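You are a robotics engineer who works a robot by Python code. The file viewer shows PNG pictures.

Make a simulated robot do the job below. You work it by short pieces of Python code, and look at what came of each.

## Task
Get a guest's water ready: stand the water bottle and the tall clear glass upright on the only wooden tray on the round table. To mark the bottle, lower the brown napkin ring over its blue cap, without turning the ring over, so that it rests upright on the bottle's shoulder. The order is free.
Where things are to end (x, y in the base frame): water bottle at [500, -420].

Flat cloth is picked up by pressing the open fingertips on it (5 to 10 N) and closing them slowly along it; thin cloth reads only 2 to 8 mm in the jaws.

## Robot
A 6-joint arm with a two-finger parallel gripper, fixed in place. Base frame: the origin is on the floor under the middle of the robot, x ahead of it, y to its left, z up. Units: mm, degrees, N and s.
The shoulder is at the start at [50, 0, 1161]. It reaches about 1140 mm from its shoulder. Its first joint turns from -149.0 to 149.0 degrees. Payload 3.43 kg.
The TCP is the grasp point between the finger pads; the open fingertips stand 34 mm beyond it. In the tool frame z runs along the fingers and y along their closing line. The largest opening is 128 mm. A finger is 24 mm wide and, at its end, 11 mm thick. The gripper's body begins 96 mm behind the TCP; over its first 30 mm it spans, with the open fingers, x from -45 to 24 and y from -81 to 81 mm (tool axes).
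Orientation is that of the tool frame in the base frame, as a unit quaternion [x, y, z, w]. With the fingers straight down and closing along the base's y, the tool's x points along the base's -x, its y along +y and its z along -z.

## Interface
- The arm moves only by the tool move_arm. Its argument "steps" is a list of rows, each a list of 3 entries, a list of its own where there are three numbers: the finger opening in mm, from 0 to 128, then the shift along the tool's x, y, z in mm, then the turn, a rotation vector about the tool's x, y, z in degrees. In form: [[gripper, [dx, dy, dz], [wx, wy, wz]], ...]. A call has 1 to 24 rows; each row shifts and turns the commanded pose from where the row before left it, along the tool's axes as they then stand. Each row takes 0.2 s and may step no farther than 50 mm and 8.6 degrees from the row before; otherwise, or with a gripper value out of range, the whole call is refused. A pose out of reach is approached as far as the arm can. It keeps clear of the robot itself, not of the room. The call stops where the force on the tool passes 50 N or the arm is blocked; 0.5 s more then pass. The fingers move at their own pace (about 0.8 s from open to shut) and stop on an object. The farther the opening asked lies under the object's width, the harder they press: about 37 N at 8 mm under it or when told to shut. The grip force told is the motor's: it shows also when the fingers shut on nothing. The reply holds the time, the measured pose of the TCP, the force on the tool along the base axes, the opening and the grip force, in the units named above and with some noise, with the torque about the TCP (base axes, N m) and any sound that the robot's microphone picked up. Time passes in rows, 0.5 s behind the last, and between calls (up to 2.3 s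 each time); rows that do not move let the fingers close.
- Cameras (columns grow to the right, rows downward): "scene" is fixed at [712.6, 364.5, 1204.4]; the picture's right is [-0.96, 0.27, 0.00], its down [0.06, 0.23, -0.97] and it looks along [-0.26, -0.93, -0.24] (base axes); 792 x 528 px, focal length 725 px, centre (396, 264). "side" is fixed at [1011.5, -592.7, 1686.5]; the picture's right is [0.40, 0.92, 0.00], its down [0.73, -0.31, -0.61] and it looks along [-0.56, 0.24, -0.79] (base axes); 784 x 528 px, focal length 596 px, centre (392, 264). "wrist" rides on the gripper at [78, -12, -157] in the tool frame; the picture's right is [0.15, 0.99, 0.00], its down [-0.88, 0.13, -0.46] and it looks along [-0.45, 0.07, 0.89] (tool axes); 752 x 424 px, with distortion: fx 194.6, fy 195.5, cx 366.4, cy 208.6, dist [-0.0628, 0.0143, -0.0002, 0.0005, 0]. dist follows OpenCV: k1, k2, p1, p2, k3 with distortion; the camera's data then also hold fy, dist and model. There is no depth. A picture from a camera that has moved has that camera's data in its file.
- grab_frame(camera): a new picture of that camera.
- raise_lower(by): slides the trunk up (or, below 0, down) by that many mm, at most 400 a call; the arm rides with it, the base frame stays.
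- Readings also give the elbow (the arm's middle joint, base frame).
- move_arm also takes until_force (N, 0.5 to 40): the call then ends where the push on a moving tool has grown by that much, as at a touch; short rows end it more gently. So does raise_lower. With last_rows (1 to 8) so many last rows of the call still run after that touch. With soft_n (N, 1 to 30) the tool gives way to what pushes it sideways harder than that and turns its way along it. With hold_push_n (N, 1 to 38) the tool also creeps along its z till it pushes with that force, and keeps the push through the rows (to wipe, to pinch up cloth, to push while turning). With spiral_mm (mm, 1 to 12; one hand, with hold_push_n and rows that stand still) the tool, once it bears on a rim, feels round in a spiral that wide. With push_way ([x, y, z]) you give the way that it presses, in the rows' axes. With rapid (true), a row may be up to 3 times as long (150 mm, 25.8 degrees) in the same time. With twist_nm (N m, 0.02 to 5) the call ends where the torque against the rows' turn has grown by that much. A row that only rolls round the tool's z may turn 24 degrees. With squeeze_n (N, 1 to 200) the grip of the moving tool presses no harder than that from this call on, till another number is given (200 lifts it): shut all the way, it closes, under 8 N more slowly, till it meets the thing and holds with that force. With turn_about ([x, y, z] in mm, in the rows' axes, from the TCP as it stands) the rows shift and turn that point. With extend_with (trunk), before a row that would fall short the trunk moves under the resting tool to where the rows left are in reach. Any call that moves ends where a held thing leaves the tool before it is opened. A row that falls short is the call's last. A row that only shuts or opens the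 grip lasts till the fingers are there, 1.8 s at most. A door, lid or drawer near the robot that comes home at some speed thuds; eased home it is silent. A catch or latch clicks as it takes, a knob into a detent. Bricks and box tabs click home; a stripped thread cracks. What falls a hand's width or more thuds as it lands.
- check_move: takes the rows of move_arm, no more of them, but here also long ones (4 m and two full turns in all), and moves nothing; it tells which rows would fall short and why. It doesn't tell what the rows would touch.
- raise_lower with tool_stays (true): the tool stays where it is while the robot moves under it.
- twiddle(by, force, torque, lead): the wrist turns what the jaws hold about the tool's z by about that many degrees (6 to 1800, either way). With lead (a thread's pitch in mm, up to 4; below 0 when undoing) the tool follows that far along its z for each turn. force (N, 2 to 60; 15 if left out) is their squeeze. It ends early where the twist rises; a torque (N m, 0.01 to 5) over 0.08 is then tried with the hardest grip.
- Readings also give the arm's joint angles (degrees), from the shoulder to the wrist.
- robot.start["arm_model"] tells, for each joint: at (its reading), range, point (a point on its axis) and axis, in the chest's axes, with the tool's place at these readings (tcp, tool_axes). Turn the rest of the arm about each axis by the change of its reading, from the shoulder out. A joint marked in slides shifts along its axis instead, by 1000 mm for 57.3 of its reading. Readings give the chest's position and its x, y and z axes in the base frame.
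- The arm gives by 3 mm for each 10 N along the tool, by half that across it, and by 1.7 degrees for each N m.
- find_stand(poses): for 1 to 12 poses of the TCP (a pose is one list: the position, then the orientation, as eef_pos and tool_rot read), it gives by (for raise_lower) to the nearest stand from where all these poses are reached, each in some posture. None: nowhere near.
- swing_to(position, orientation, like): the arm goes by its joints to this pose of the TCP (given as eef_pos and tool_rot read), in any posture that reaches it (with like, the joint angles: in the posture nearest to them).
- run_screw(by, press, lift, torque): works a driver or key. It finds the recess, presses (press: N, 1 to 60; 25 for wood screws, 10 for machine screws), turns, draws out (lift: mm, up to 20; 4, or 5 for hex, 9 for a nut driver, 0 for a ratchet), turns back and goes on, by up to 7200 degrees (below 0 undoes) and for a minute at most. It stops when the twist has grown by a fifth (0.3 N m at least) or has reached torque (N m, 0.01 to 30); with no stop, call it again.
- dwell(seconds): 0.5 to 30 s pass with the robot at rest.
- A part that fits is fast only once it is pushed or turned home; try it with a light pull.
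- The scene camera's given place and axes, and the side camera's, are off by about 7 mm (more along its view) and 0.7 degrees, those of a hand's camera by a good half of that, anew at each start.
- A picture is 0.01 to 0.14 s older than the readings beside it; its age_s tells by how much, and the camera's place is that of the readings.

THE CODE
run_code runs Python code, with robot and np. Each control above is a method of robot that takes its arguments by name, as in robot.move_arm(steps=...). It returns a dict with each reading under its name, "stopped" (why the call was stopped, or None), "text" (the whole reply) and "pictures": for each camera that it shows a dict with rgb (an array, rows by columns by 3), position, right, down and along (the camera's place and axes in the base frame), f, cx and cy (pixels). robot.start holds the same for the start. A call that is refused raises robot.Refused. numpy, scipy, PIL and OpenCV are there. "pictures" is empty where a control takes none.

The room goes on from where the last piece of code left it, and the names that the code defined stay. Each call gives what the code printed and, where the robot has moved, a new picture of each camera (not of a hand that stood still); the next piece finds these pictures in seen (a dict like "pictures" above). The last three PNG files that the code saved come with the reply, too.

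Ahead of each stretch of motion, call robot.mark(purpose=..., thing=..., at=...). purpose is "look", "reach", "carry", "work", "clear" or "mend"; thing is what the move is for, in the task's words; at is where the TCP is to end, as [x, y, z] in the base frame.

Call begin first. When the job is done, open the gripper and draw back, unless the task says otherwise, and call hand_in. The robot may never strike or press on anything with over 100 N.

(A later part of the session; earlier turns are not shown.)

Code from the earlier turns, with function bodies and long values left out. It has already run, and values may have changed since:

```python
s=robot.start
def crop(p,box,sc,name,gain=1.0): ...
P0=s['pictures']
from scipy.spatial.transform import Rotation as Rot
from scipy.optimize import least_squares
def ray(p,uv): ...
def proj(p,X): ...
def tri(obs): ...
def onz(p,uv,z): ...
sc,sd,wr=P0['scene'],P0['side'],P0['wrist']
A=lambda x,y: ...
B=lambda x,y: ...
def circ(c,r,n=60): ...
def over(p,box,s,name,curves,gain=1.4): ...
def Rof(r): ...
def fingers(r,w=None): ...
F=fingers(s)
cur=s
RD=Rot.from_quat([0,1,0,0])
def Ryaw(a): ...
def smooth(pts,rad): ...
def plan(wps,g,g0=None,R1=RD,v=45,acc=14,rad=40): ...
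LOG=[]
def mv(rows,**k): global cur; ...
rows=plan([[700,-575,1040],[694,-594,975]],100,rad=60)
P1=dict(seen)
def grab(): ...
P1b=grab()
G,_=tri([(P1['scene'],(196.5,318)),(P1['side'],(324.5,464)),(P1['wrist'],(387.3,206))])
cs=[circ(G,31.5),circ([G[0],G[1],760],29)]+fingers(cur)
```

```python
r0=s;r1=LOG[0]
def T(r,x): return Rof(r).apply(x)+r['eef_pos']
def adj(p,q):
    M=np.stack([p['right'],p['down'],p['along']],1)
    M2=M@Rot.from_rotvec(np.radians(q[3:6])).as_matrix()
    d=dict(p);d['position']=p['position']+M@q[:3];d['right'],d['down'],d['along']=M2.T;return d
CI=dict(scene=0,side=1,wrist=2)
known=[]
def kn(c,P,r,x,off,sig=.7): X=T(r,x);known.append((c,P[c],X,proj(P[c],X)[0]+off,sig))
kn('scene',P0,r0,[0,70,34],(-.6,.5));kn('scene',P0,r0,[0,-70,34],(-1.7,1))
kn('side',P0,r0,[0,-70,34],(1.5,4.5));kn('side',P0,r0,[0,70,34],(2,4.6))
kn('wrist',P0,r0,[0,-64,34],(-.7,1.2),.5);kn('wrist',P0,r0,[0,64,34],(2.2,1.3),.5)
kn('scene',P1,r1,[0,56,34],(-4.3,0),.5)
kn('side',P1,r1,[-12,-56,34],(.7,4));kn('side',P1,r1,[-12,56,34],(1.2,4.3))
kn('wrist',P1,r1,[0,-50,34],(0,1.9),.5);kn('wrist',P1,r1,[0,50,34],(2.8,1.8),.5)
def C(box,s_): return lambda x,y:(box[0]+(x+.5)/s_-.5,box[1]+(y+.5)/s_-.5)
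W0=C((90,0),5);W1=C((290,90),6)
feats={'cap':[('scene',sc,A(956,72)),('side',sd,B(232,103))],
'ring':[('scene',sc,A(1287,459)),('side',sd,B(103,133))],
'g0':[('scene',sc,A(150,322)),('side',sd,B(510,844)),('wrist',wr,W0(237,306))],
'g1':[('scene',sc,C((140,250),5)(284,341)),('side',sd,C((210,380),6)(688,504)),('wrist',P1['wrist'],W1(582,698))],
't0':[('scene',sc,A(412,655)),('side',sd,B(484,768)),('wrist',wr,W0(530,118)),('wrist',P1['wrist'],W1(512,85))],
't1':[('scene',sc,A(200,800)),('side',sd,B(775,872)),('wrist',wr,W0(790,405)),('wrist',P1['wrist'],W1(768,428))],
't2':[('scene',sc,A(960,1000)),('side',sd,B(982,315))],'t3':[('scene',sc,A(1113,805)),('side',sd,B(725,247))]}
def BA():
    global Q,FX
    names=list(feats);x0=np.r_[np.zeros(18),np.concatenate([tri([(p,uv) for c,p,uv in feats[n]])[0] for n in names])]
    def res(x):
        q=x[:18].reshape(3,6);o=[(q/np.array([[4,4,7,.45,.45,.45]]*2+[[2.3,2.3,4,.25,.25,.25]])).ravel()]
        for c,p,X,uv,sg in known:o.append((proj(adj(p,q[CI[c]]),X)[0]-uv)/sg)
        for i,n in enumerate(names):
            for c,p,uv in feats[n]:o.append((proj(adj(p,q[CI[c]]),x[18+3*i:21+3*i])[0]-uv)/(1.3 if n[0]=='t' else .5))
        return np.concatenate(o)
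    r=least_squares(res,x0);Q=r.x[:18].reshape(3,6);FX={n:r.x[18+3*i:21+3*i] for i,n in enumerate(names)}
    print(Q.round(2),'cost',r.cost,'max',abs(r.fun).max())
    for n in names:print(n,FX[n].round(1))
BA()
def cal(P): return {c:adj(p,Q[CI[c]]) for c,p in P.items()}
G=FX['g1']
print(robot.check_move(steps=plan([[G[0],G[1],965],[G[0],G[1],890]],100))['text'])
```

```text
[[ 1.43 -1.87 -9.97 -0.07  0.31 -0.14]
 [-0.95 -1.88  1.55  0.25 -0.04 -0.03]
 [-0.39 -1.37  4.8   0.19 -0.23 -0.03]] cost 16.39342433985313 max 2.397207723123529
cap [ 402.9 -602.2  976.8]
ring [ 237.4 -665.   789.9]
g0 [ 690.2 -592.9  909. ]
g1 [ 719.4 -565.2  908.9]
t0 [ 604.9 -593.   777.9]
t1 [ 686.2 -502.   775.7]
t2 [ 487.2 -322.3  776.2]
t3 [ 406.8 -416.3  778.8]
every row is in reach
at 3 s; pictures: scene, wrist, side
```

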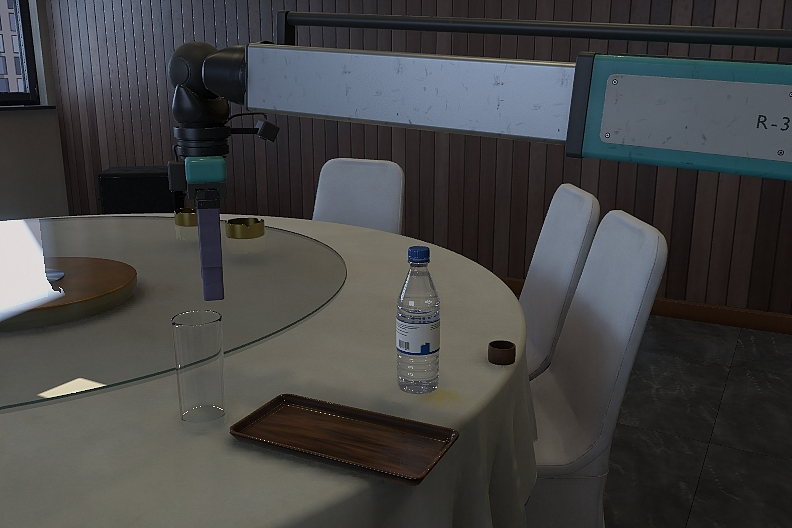

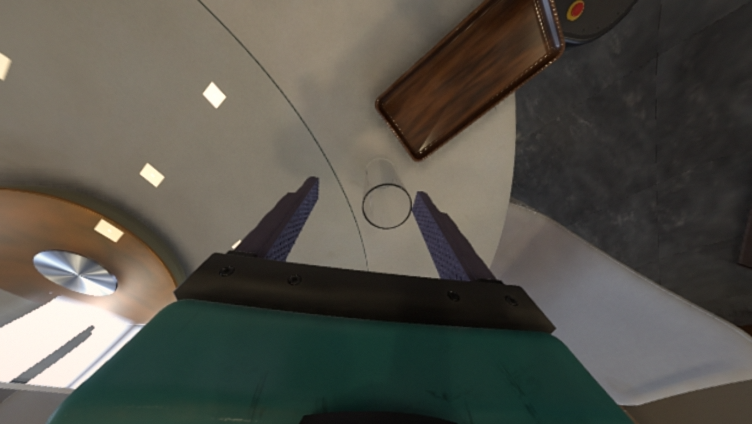

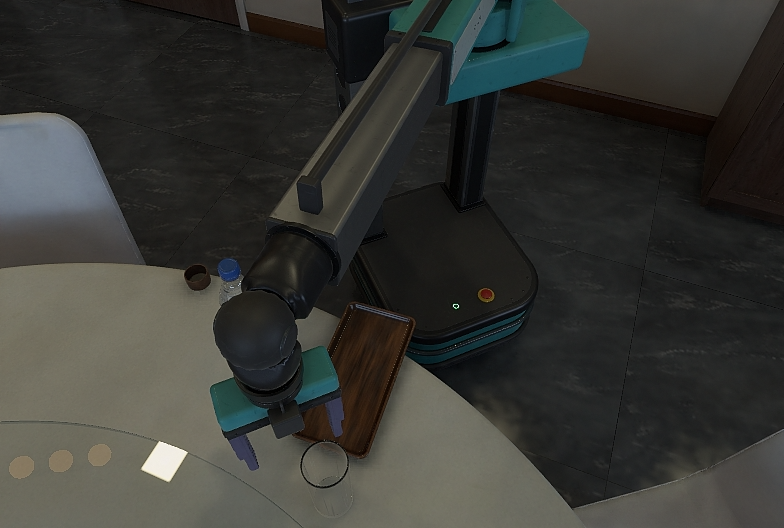

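```python
robot.mark(purpose='reach',thing='tall clear glass',at=[719.4,-565.2,892])
mv(plan([[G[0],G[1],962],[G[0],G[1],892]],100,rad=20,v=28,acc=12));
P2=cal(seen)
cs=[circ(G,31.5),circ([G[0],G[1],760],29)]+fingers(cur)
over(P2['scene'],(140,250,300,440),5,'a.png',cs);over(P2['wrist'],(280,140,480,300),5,'c.png',cs)
```

```text
t: 4.9
eef_pos: [719.7, -564.9, 890.8]
tool_rot: [0.0, 1.0, 0.0, 0.0]
force: [-0.2, 0.6, -0.3]
ft_torque: [0.01, -0.01, 0.01]
width: 100.0
grip_force: 0.1
joint angles: [40.1, 88.4, 0.0, 20.5, -0.1, -88.5, -40.1]
elbow: [642.9, -501.5, 1138.0]
joints allow a turn about the tool's z of: [210.0, -130.0]
trunk travel left (down, up): [-636.0, 74.0]
chest position: [-0.3, -1.7, 1160.6]
chest axes: [[1.0, 0.0, 0.0001], [0.0, 1.0, 0.0], [-0.0001, 0.0, 1.0]]
at 5 s; pictures: scene, wrist, side, a.png, c.png
```

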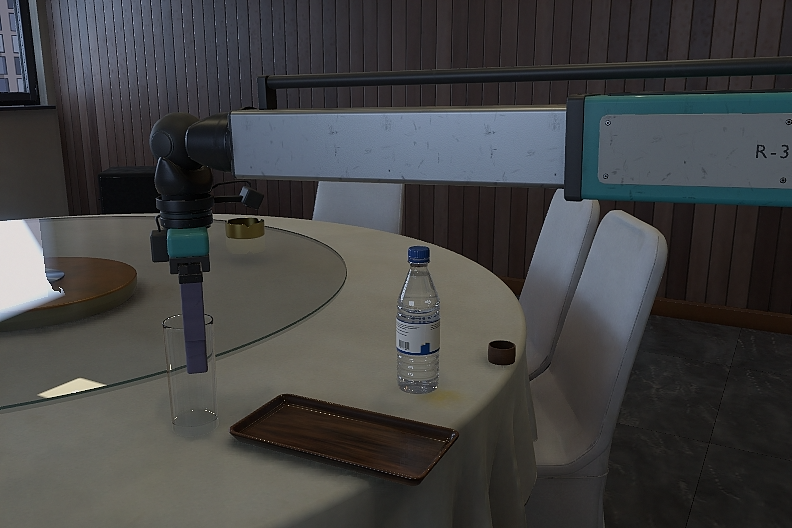

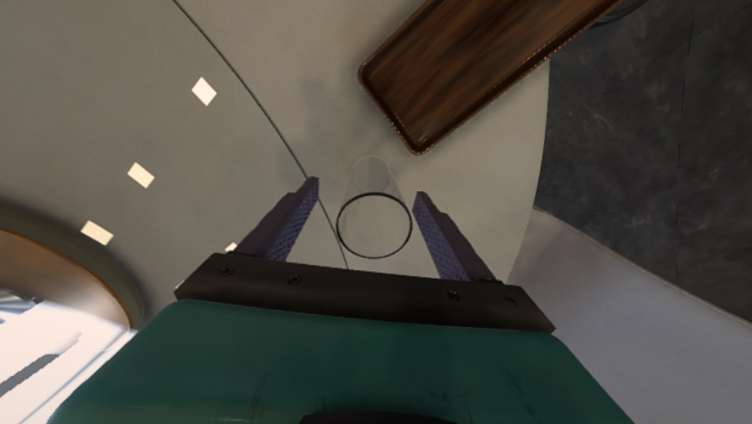

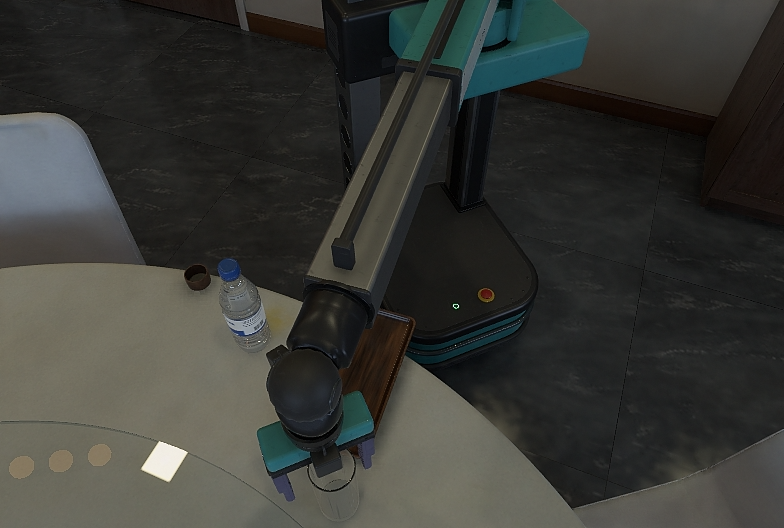

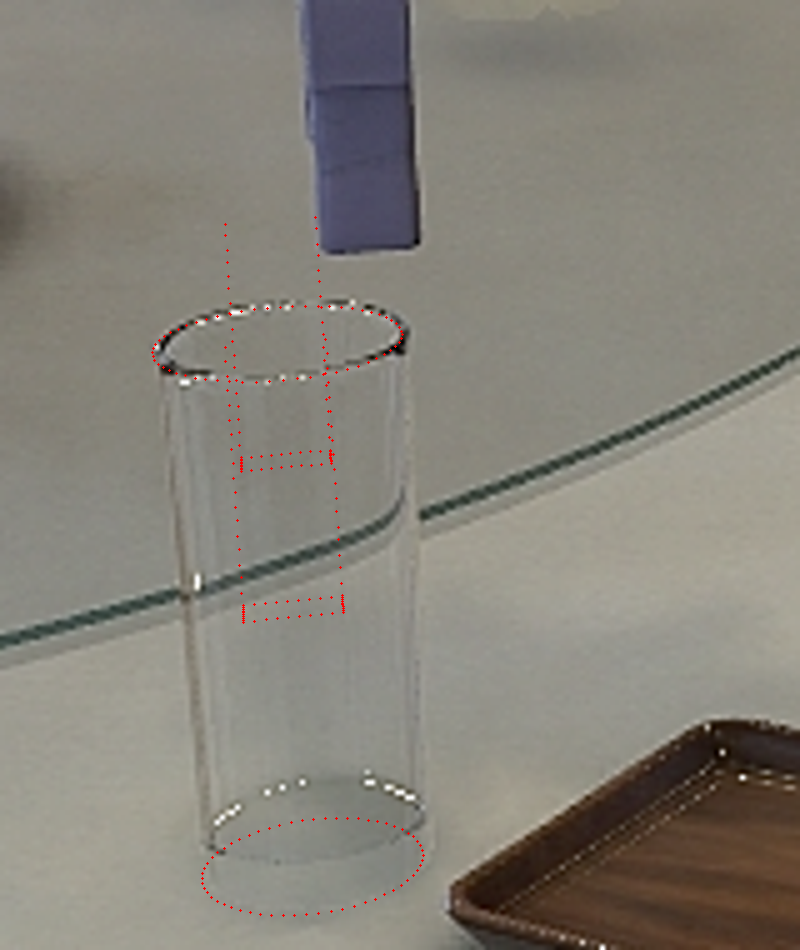

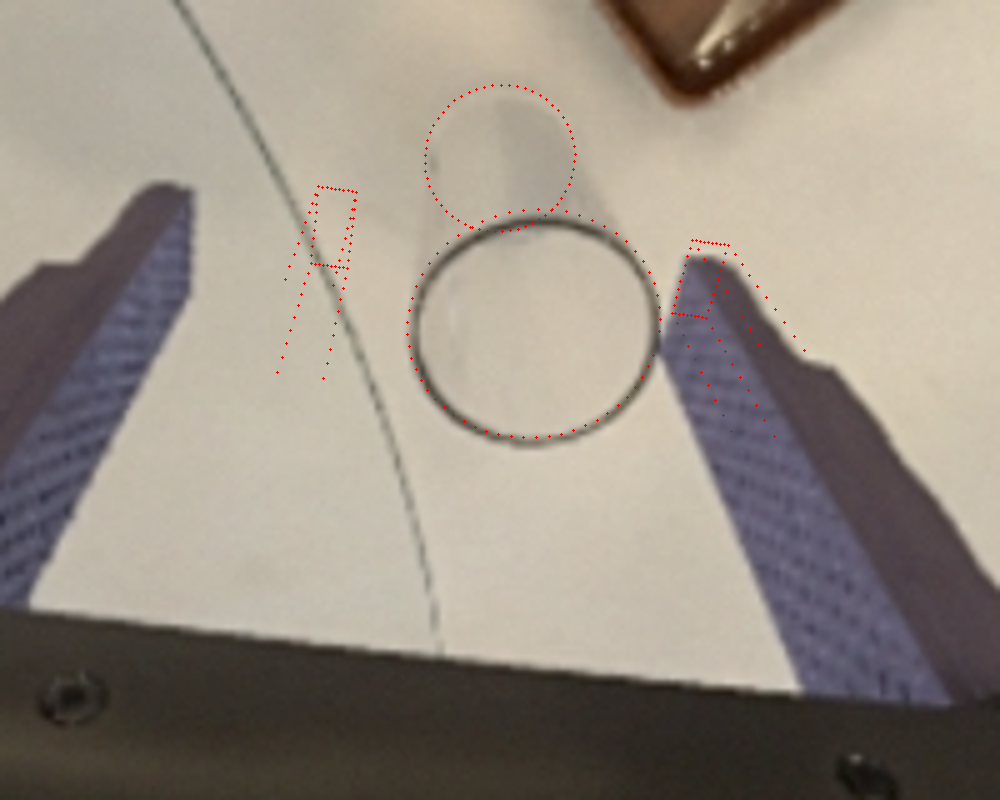

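```python
P2r=dict(seen);r2=cur;P2=cal(P2r)
P2b=cal(grab())
G2,e=tri([(P2['scene'],(188,321.5)),(P2['wrist'],(374.3,225))]);print(G2,e,onz(P2['wrist'],(374.3,225),909))
cs=[circ(G2,31.5),circ([G2[0],G2[1],760],29)]+fingers(cur)
over(P2b['scene'],(140,250,300,440),5,'a.png',cs);over(P2b['side'],(240,400,400,528),6,'b.png',cs);over(P2b['wrist'],(280,140,480,300),5,'c.png',cs)
```

```text
[ 727.4 -558.7  906.3] [1.4, 1.4] [ 724.2 -559.   909. ]
at 5 s; pictures: a.png, b.png, c.png
```

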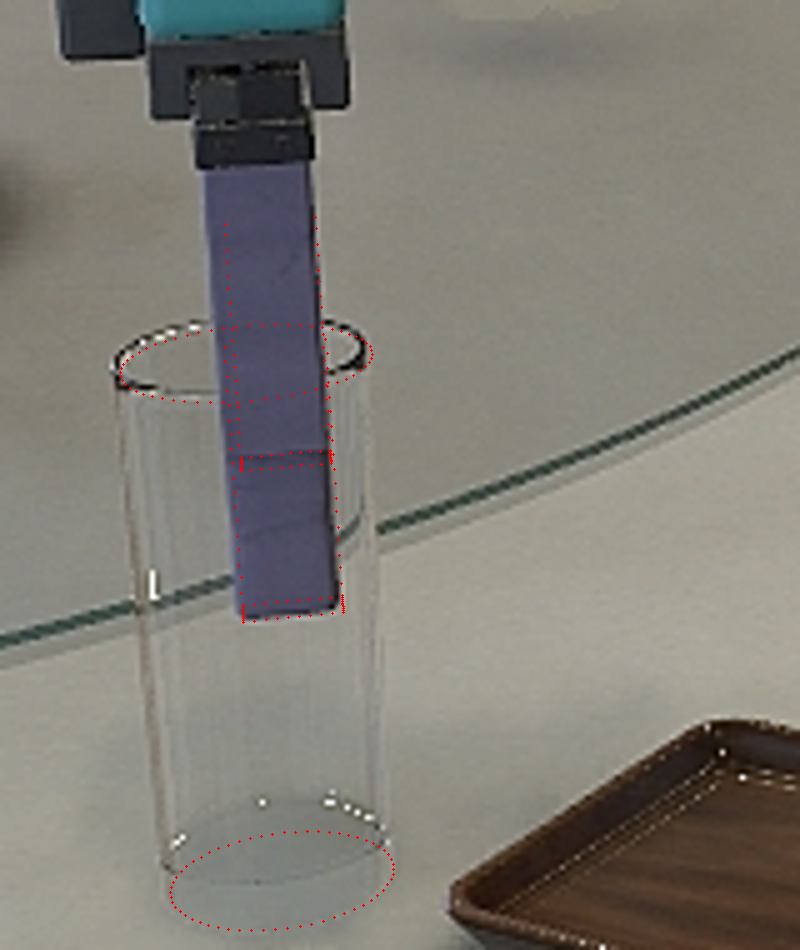

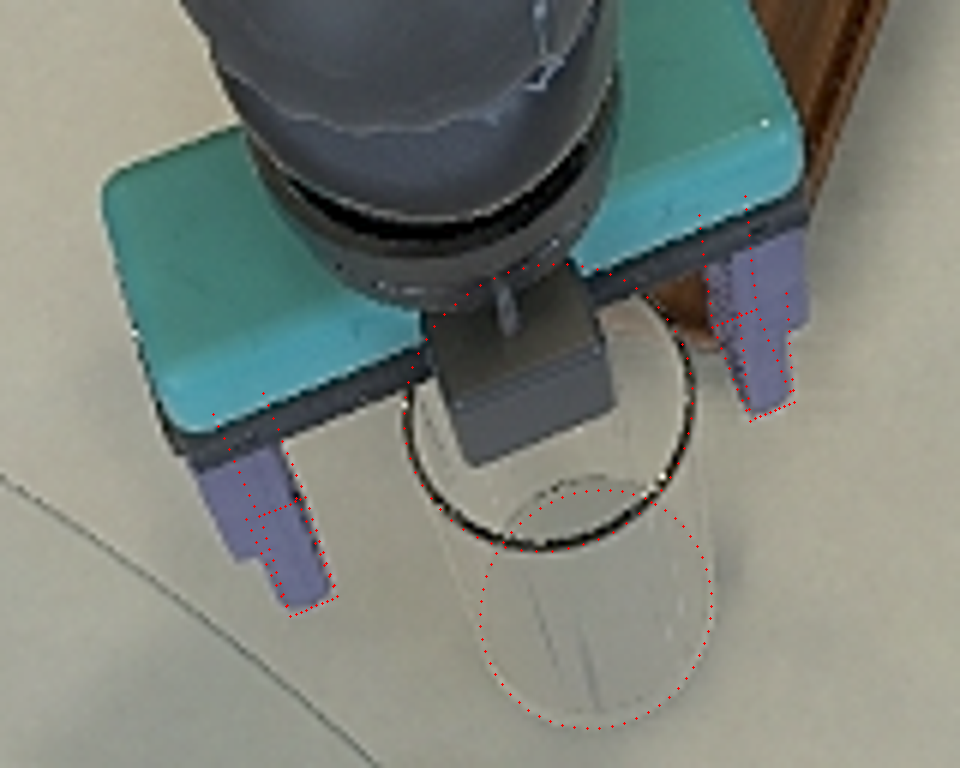

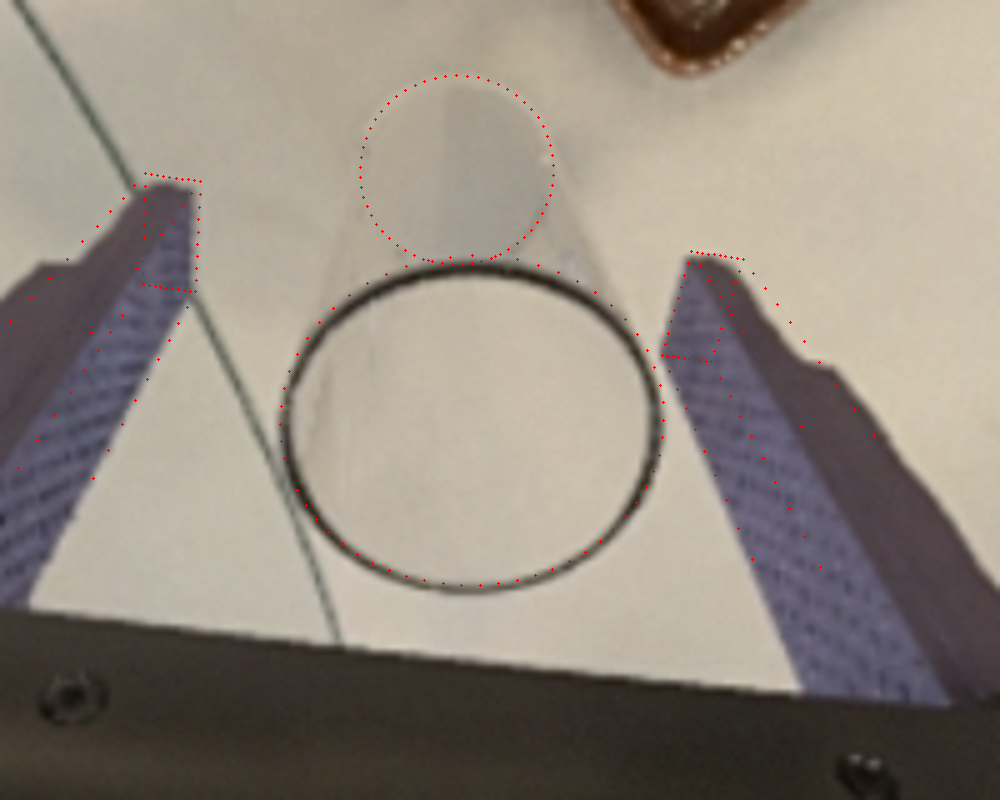

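```python
robot.mark(purpose='reach',thing='tall clear glass',at=[728.5,-558.6,891])
rows=plan([[728.5,-558.6,891]],80,g0=100,acc=10)+[[0,[0,0,0],[0,0,0]]]
print(rows)
mv(rows,squeeze_n=18);
```

```text
[[86.0, [-4.738461538461479, 3.392307692307668, -0.10769230769233218], [0.0, 0.0, 0.0]], [80.0, [-4.0615384615384755, 2.9076923076922867, -0.0923076923077133], [0.0, 0.0, 0.0]], [0, [0, 0, 0], [0, 0, 0]]]
t: 7.3
eef_pos: [728.5, -558.8, 891.1]
tool_rot: [-0.001, 1.0, 0.0, -0.002]
force: [0.3, -0.8, -0.1]
ft_torque: [0.05, 0.02, 0.03]
width: 63.7
grip_force: 18.9
joint angles: [39.4, 88.4, 0.0, 20.6, -0.2, -88.5, -39.4]
elbow: [649.7, -494.4, 1140.3]
joints allow a turn about the tool's z of: [210.0, -130.0]
trunk travel left (down, up): [-636.0, 74.0]
chest position: [-0.3, -1.7, 1160.6]
chest axes: [[1.0, 0.0, 0.0001], [0.0, 1.0, 0.0], [-0.0001, 0.0, 1.0]]
at 7 s; pictures: scene, wrist, side
```

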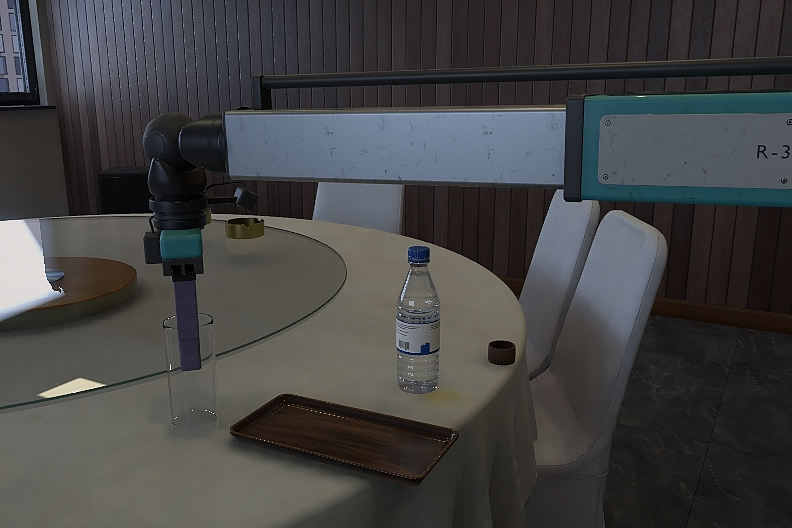

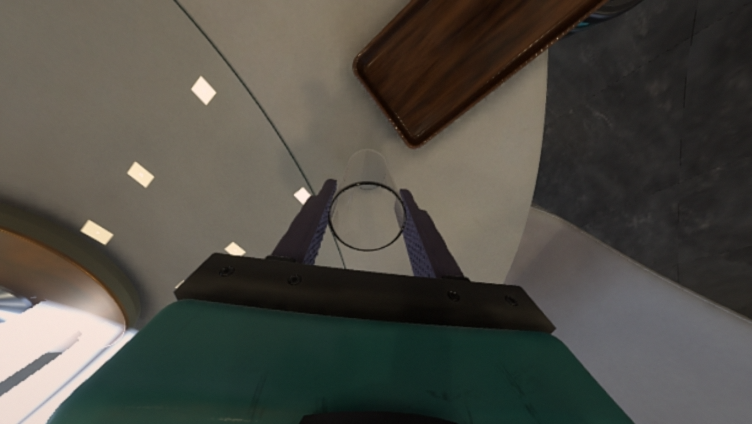

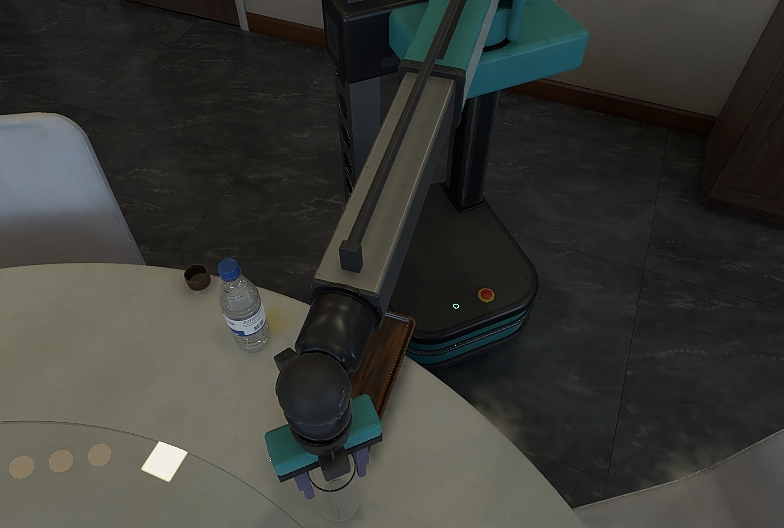

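```python
GP=[599,-505.5]
robot.mark(purpose='carry',thing='tall clear glass',at=GP+[896])
mv(plan([[728.5,-558.8,945],GP+[945],GP+[908]],0,rad=30,v=32,acc=11));
```

```text
t: 9.7
eef_pos: [599.0, -506.5, 908.3]
tool_rot: [-0.001, 1.0, 0.0, -0.002]
force: [1.1, 0.6, -2.6]
ft_torque: [-0.01, -0.04, 0.01]
width: 63.6
grip_force: 18.6
joint angles: [42.6, 89.5, 0.0, 12.9, -0.2, -89.6, -42.6]
elbow: [525.0, -435.7, 1157.6]
joints allow a turn about the tool's z of: [210.0, -130.0]
trunk travel left (down, up): [-636.0, 74.0]
chest position: [-0.1, -1.9, 1160.6]
chest axes: [[1.0, 0.0, -0.0001], [0.0, 1.0, 0.0002], [0.0001, -0.0002, 1.0]]
at 10 s; pictures: scene, wrist, side
```

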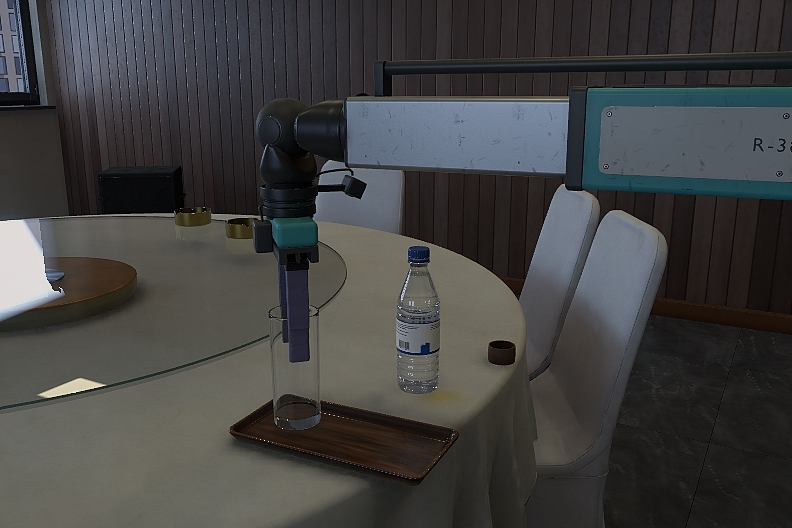

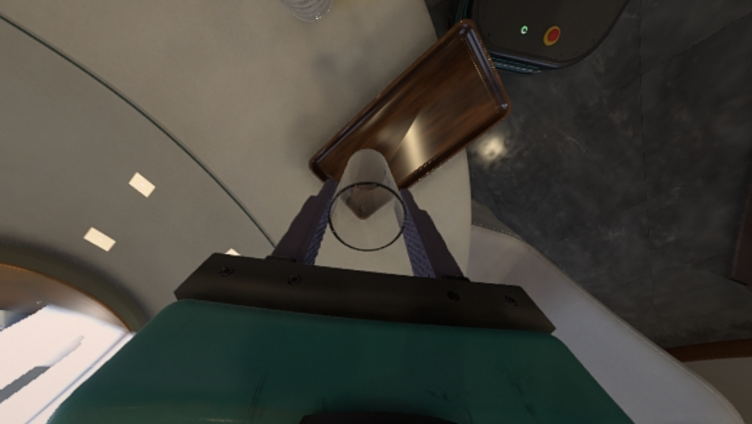

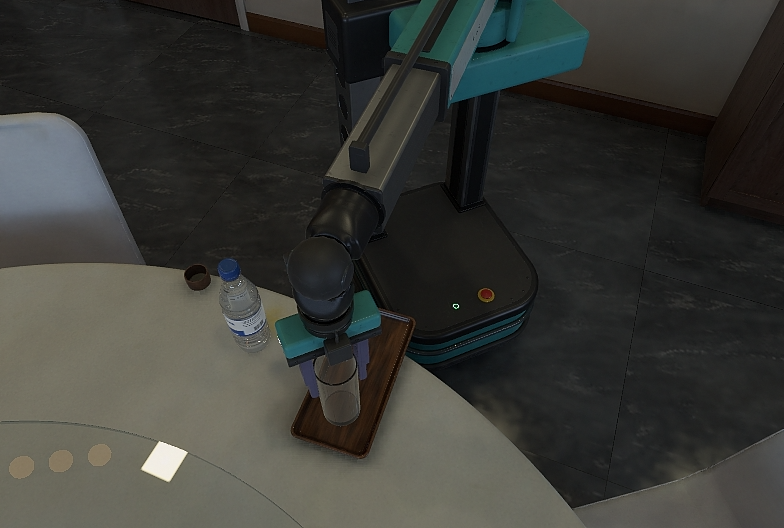

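```python
P3r=dict(seen);r3=cur
mv([[0,[0,0,3],[0,0,0]]]*2+[[0,[0,0,2],[0,0,0]]]*7,until_force=3);
```

```text
t: 11.7
eef_pos: [599.0, -505.0, 896.8]
tool_rot: [-0.001, 1.0, 0.0, -0.002]
force: [-0.6, 1.0, -1.6]
ft_torque: [0.02, 0.03, -0.01]
width: 63.6
grip_force: 18.6
joint angles: [42.6, 88.6, 0.0, 13.0, -0.2, -88.7, -42.5]
elbow: [528.4, -438.0, 1148.6]
joints allow a turn about the tool's z of: [210.0, -130.0]
trunk travel left (down, up): [-636.0, 74.0]
chest position: [-0.2, -1.9, 1160.6]
chest axes: [[1.0, 0.0, 0.0], [0.0, 1.0, 0.0001], [0.0, -0.0001, 1.0]]
stopped in row 7: the force on the tool changed by as much as was asked; the commanded pose now lies on the row's line, as far along as the tool got
at 12 s; pictures: scene, wrist, side
```

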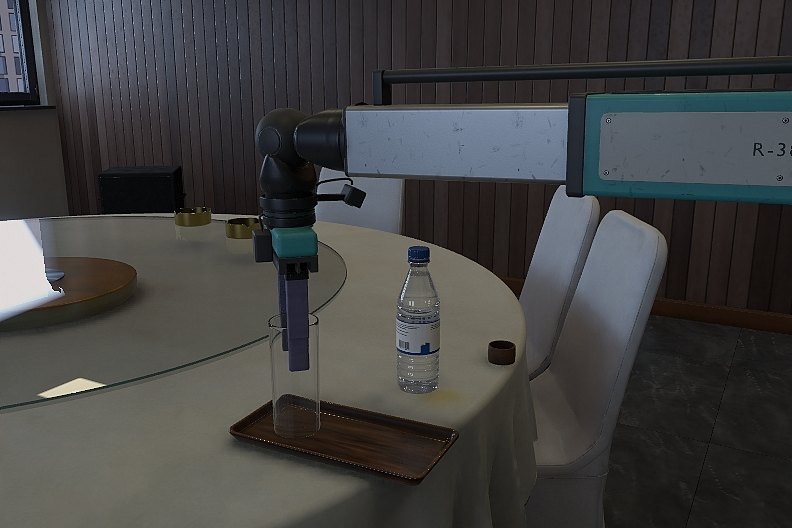

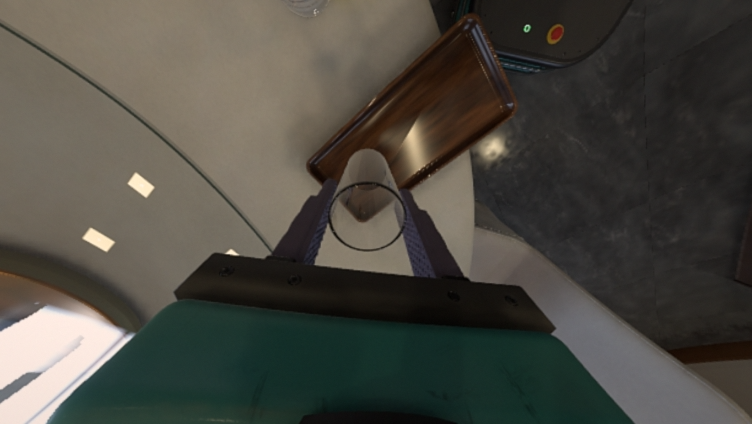

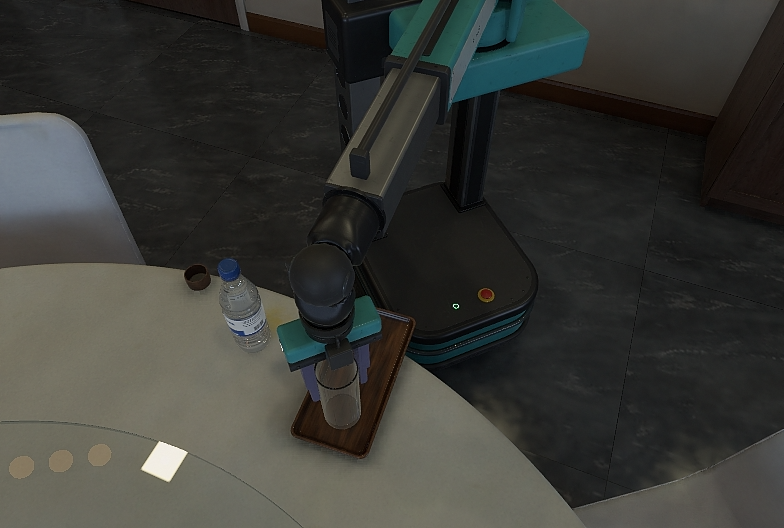

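```python
P4r=dict(seen);r4=cur
robot.mark(purpose='clear',thing='tall clear glass',at=[599,-505,975])
mv([[90,[0,0,0],[0,0,0]]])
robot.mark(purpose='reach',thing='water bottle',at=[403,-602,1030])
rows=plan([[599,-505,1005],[440,-584,1050],[403,-602,1030]],90,rad=42,v=42)
n=len(rows)
for i,r in enumerate(rows):
    if i>=4:r[0]=max(66,90-6*(i-3))
mv(rows);
```

```text
t: 12.4
eef_pos: [598.9, -505.1, 896.8]
tool_rot: [-0.001, 1.0, 0.0, -0.002]
force: [0.2, 0.4, 0.7]
mean force: [0.13, -0.11, -0.67]
ft_torque: [0.02, 0.01, 0.02]
width: 89.6
grip_force: 0.1
joint angles: [42.6, 88.6, 0.0, 13.0, -0.2, -88.7, -42.5]
elbow: [528.4, -438.0, 1148.6]
joints allow a turn about the tool's z of: [210.0, -130.0]
trunk travel left (down, up): [-636.0, 74.0]
chest position: [-0.3, -1.7, 1160.6]
chest axes: [[1.0, 0.0, 0.0001], [0.0, 1.0, 0.0], [-0.0001, 0.0, 1.0]]
t: 15.0
eef_pos: [400.4, -601.3, 1029.8]
tool_rot: [0.0, 1.0, 0.001, 0.002]
force: [0.3, -0.4, -0.4]
ft_torque: [-0.01, 0.03, -0.03]
width: 65.6
grip_force: 0.1
joint angles: [59.9, 99.3, 0.0, 10.7, 0.3, -99.4, -59.9]
elbow: [350.7, -517.9, 1260.1]
joints allow a turn about the tool's z of: [230.0, -110.0]
trunk travel left (down, up): [-636.0, 74.0]
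chest position: [-0.3, -1.8, 1160.6]
chest axes: [[1.0, 0.0, 0.0001], [0.0, 1.0, 0.0001], [-0.0001, -0.0001, 1.0]]
at 15 s; pictures: scene, wrist, side
```

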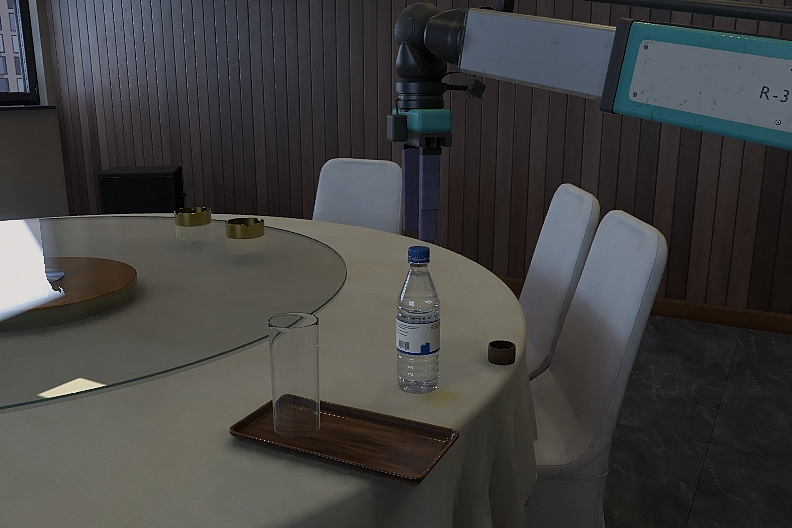

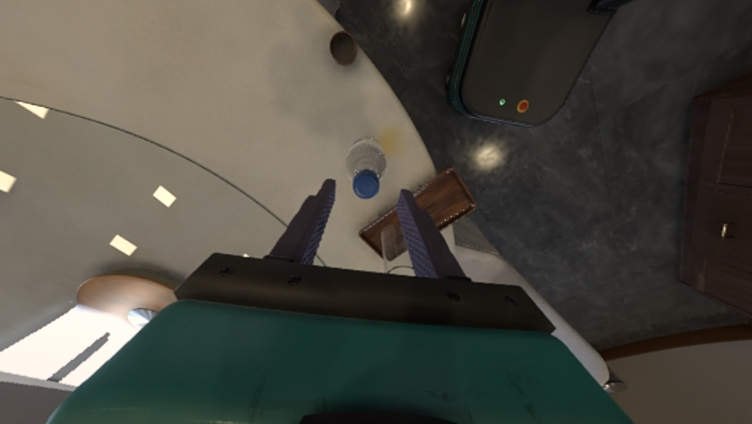

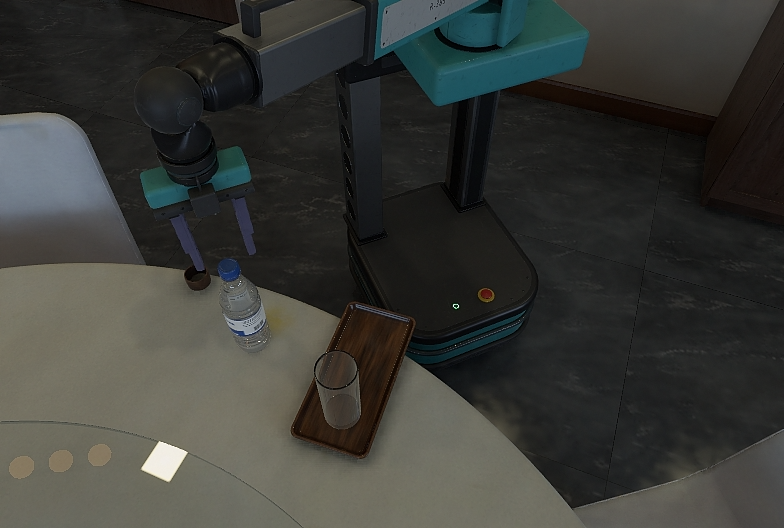

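```python
g=robot.grab_frame(camera='wrist');print(g['text'],g.keys())
P5r=dict(seen);r5=cur;P5=cal(P5r)
print(P5r['wrist']['position'],g['pictures']['wrist']['position'],T(cur,[78,-12,-157]),cur['pictures'].keys())
c=FX['cap']
cs=[circ(c,15),circ(c-[0,0,19],15),circ(FX['ring'],22)]+fingers(cur)
over(P5['scene'],(370,190,470,300),8,'a.png',cs,2);over(P5['side'],(170,200,280,300),8,'b.png',cs,2);over(P5['wrist'],(310,20,430,220),6,'c.png',cs)
```

```text
taken dict_keys(['stopped', 'text', 'taken', 'pictures'])
[ 321.7 -613.3 1185.6] [ 321.7 -613.3 1185.6] [ 321.77267514 -613.61366243 1186.46243169] dict_keys([])
at 15 s; pictures: a.png, b.png, c.png
```

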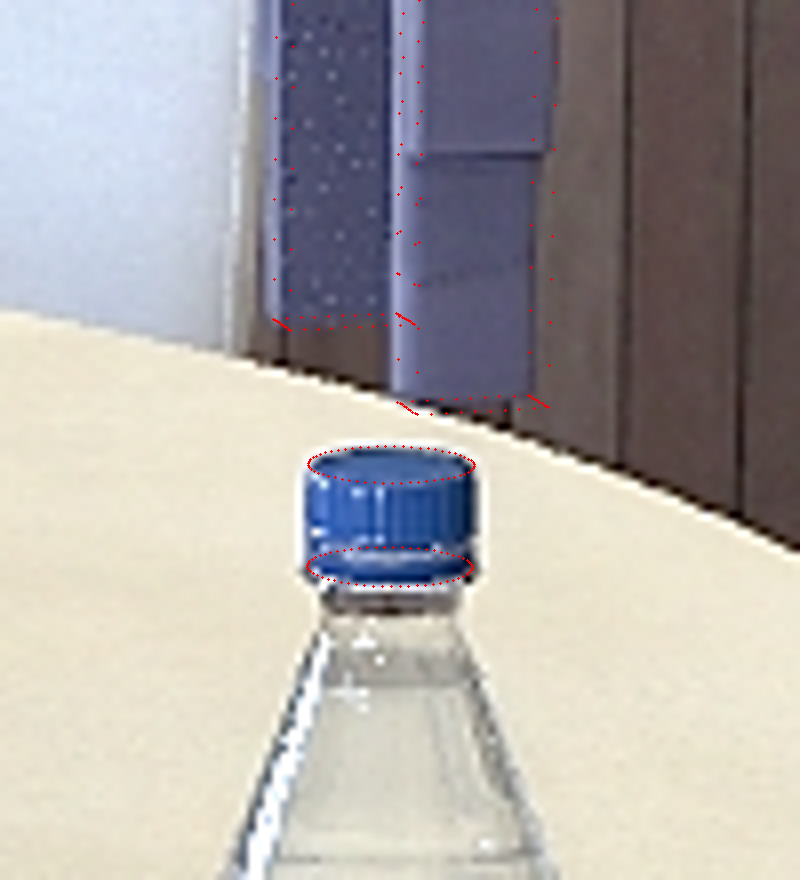

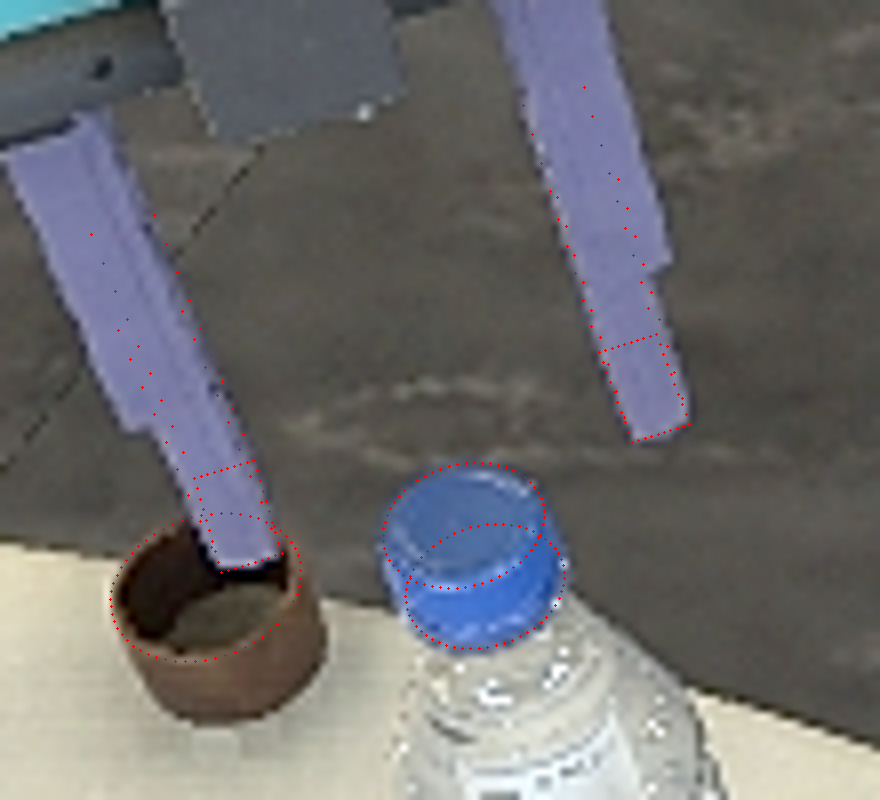

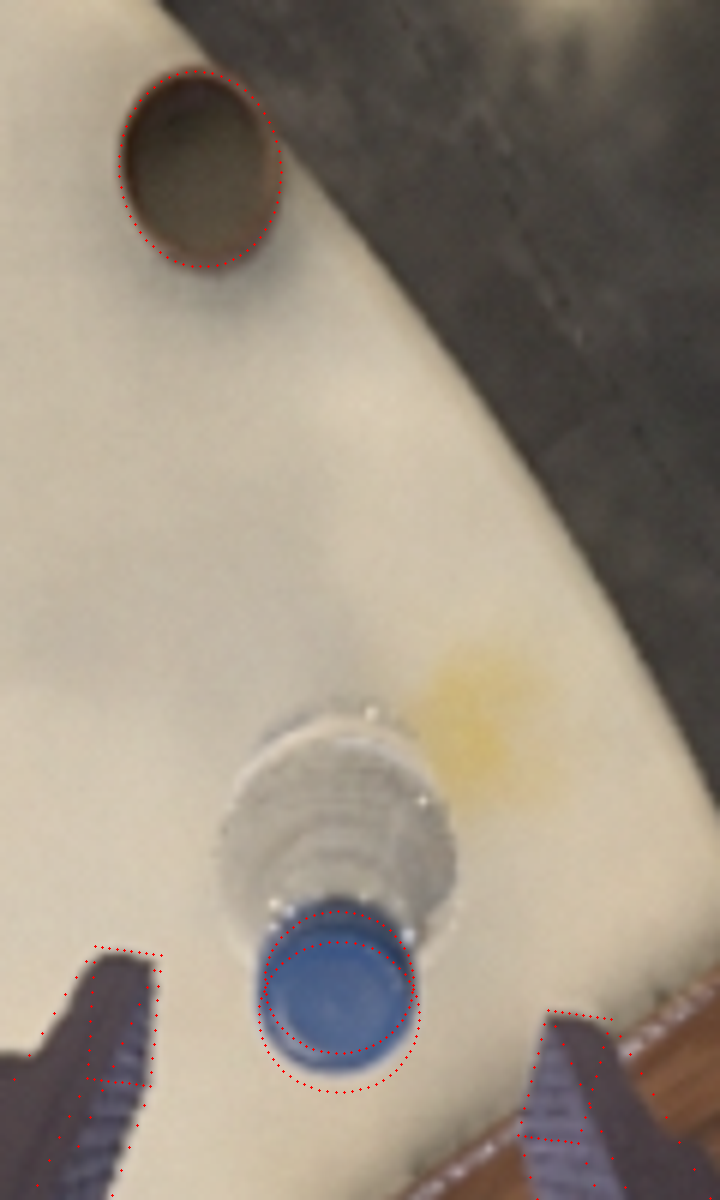

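```python
kn('scene',P5r,r5,[0,38,34],proj(P5['scene'],T(r5,[0,38,34]))[0]-proj(P5r['scene'],T(r5,[0,38,34]))[0]+[-1.3,-.5],.5)
for sg in(-1,1):
    x=[-12,sg*38,34];kn('side',P5r,r5,x,proj(P5['side'],T(r5,x))[0]-proj(P5r['side'],T(r5,x))[0]+[-.1,0],.5)
W5=C((310,20),6)
feats['cap'].append(('wrist',P5r['wrist'],W5(336,998)))
feats['ring'].append(('wrist',P5r['wrist'],W5(200,166)))
feats['g2']=[('scene',sc,C((140,250),5)(240,359)),('side',sd,C((240,400),6)(549,408)),('wrist',P2r['wrist'],C((280,140),5)(472,428))]
BA()
c=FX['cap']
cmd=np.array([402.3,-602.4,1030.1])
def rel(d,g,n=None,v=20,acc=9):
    d=np.array(d,float);L=np.linalg.norm(d);n=1
    while True:
        st=np.array([min(v,acc*(i+.7),acc*(n-i-.4)) for i in range(n)])
        if st.sum()>=L:break
        n+=1
    return [[g,RD.inv().apply(d*k/st.sum()).tolist(),[0,0,0]] for k in st]
tgt=np.array([c[0],c[1],987])
robot.mark(purpose='reach',thing='water bottle',at=tgt.round(1).tolist())
mv(rel(tgt-cmd,58));
```

```text
[[  2.11  -2.4  -13.16  -0.16   0.36  -0.04]
 [ -1.08  -1.53   1.41   0.29  -0.04  -0.04]
 [ -0.9   -0.69   4.66   0.32  -0.1    0.04]] cost 24.566088326556304 max 3.0281568690455742
cap [ 400.2 -602.9  974.7]
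ring [ 235.  -665.   787.5]
g0 [ 689.6 -592.9  908.2]
g1 [ 719.2 -565.1  908.5]
t0 [ 604.2 -592.9  776.7]
t1 [ 685.8 -501.6  774.7]
t2 [ 486.1 -321.7  774.3]
t3 [ 405.3 -415.8  776.7]
g2 [ 727.6 -558.9  905.5]
t: 16.5
eef_pos: [399.7, -603.2, 987.5]
tool_rot: [0.004, 1.0, 0.001, 0.002]
force: [-0.5, 0.9, -0.1]
ft_torque: [0.01, -0.02, 0.01]
width: 57.8
grip_force: 0.2
joint angles: [60.0, 95.9, 0.0, 10.3, 0.3, -96.0, -59.5]
elbow: [350.2, -517.7, 1220.4]
joints allow a turn about the tool's z of: [230.0, -110.0]
trunk travel left (down, up): [-636.0, 74.0]
chest position: [-0.4, -1.7, 1160.6]
chest axes: [[1.0, 0.0, 0.0002], [0.0, 1.0, 0.0], [-0.0002, 0.0, 1.0]]
at 17 s; pictures: scene, wrist, side
```

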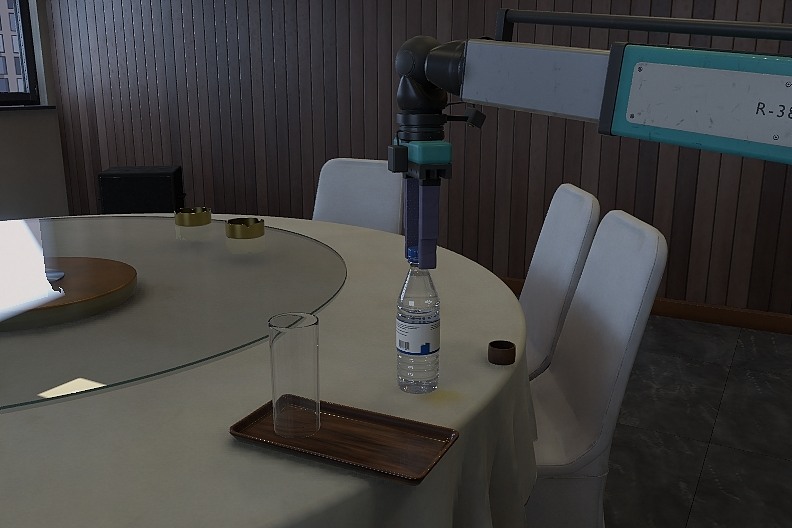

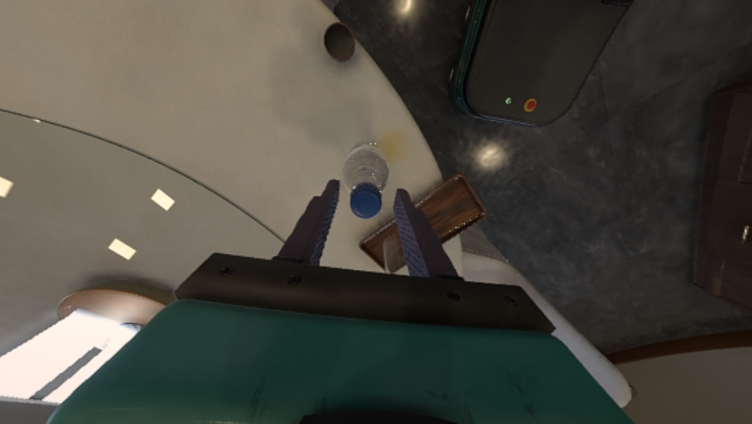

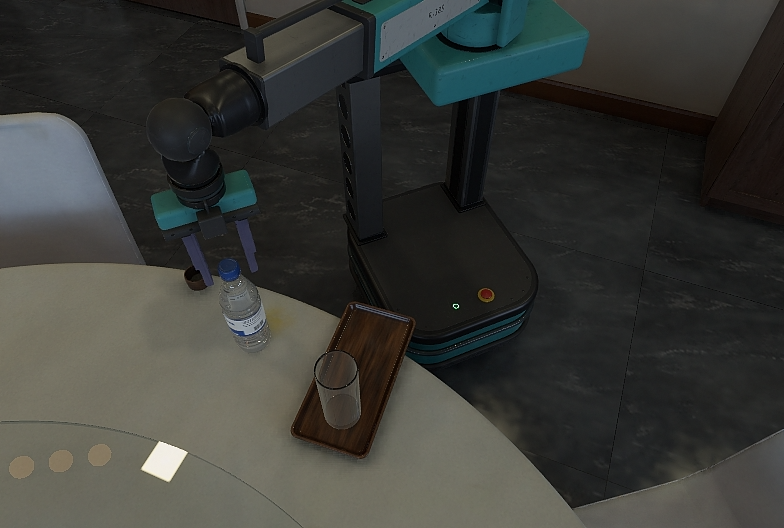

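```python
P6r=dict(seen);r6=cur;P6=cal(P6r)
cs=[circ(c,15),circ(c-[0,0,19],15),circ(FX['ring'],22)]+fingers(cur)
over(P6['scene'],(370,190,470,300),8,'a.png',cs,2);over(P6['wrist'],(310,15,430,225),6,'c.png',cs)
mv([[0,[0,0,0],[0,0,0]]],squeeze_n=30);
```

```text
t: 18.1
eef_pos: [398.4, -602.2, 987.3]
tool_rot: [0.002, 1.0, 0.003, 0.002]
force: [0.2, -0.6, -1.0]
mean force: [0.11, -0.34, 0.39]
ft_torque: [0.06, -0.04, -0.01]
width: 30.5
grip_force: 29.3
joint angles: [60.1, 95.9, 0.0, 10.3, 0.4, -95.9, -59.7]
elbow: [349.1, -516.9, 1222.7]
joints allow a turn about the tool's z of: [230.0, -110.0]
trunk travel left (down, up): [-636.0, 74.0]
chest position: [-0.4, -1.7, 1160.6]
chest axes: [[1.0, 0.0, 0.0001], [0.0, 1.0, 0.0], [-0.0001, 0.0, 1.0]]
at 18 s; pictures: scene, wrist, side, a.png, c.png
```

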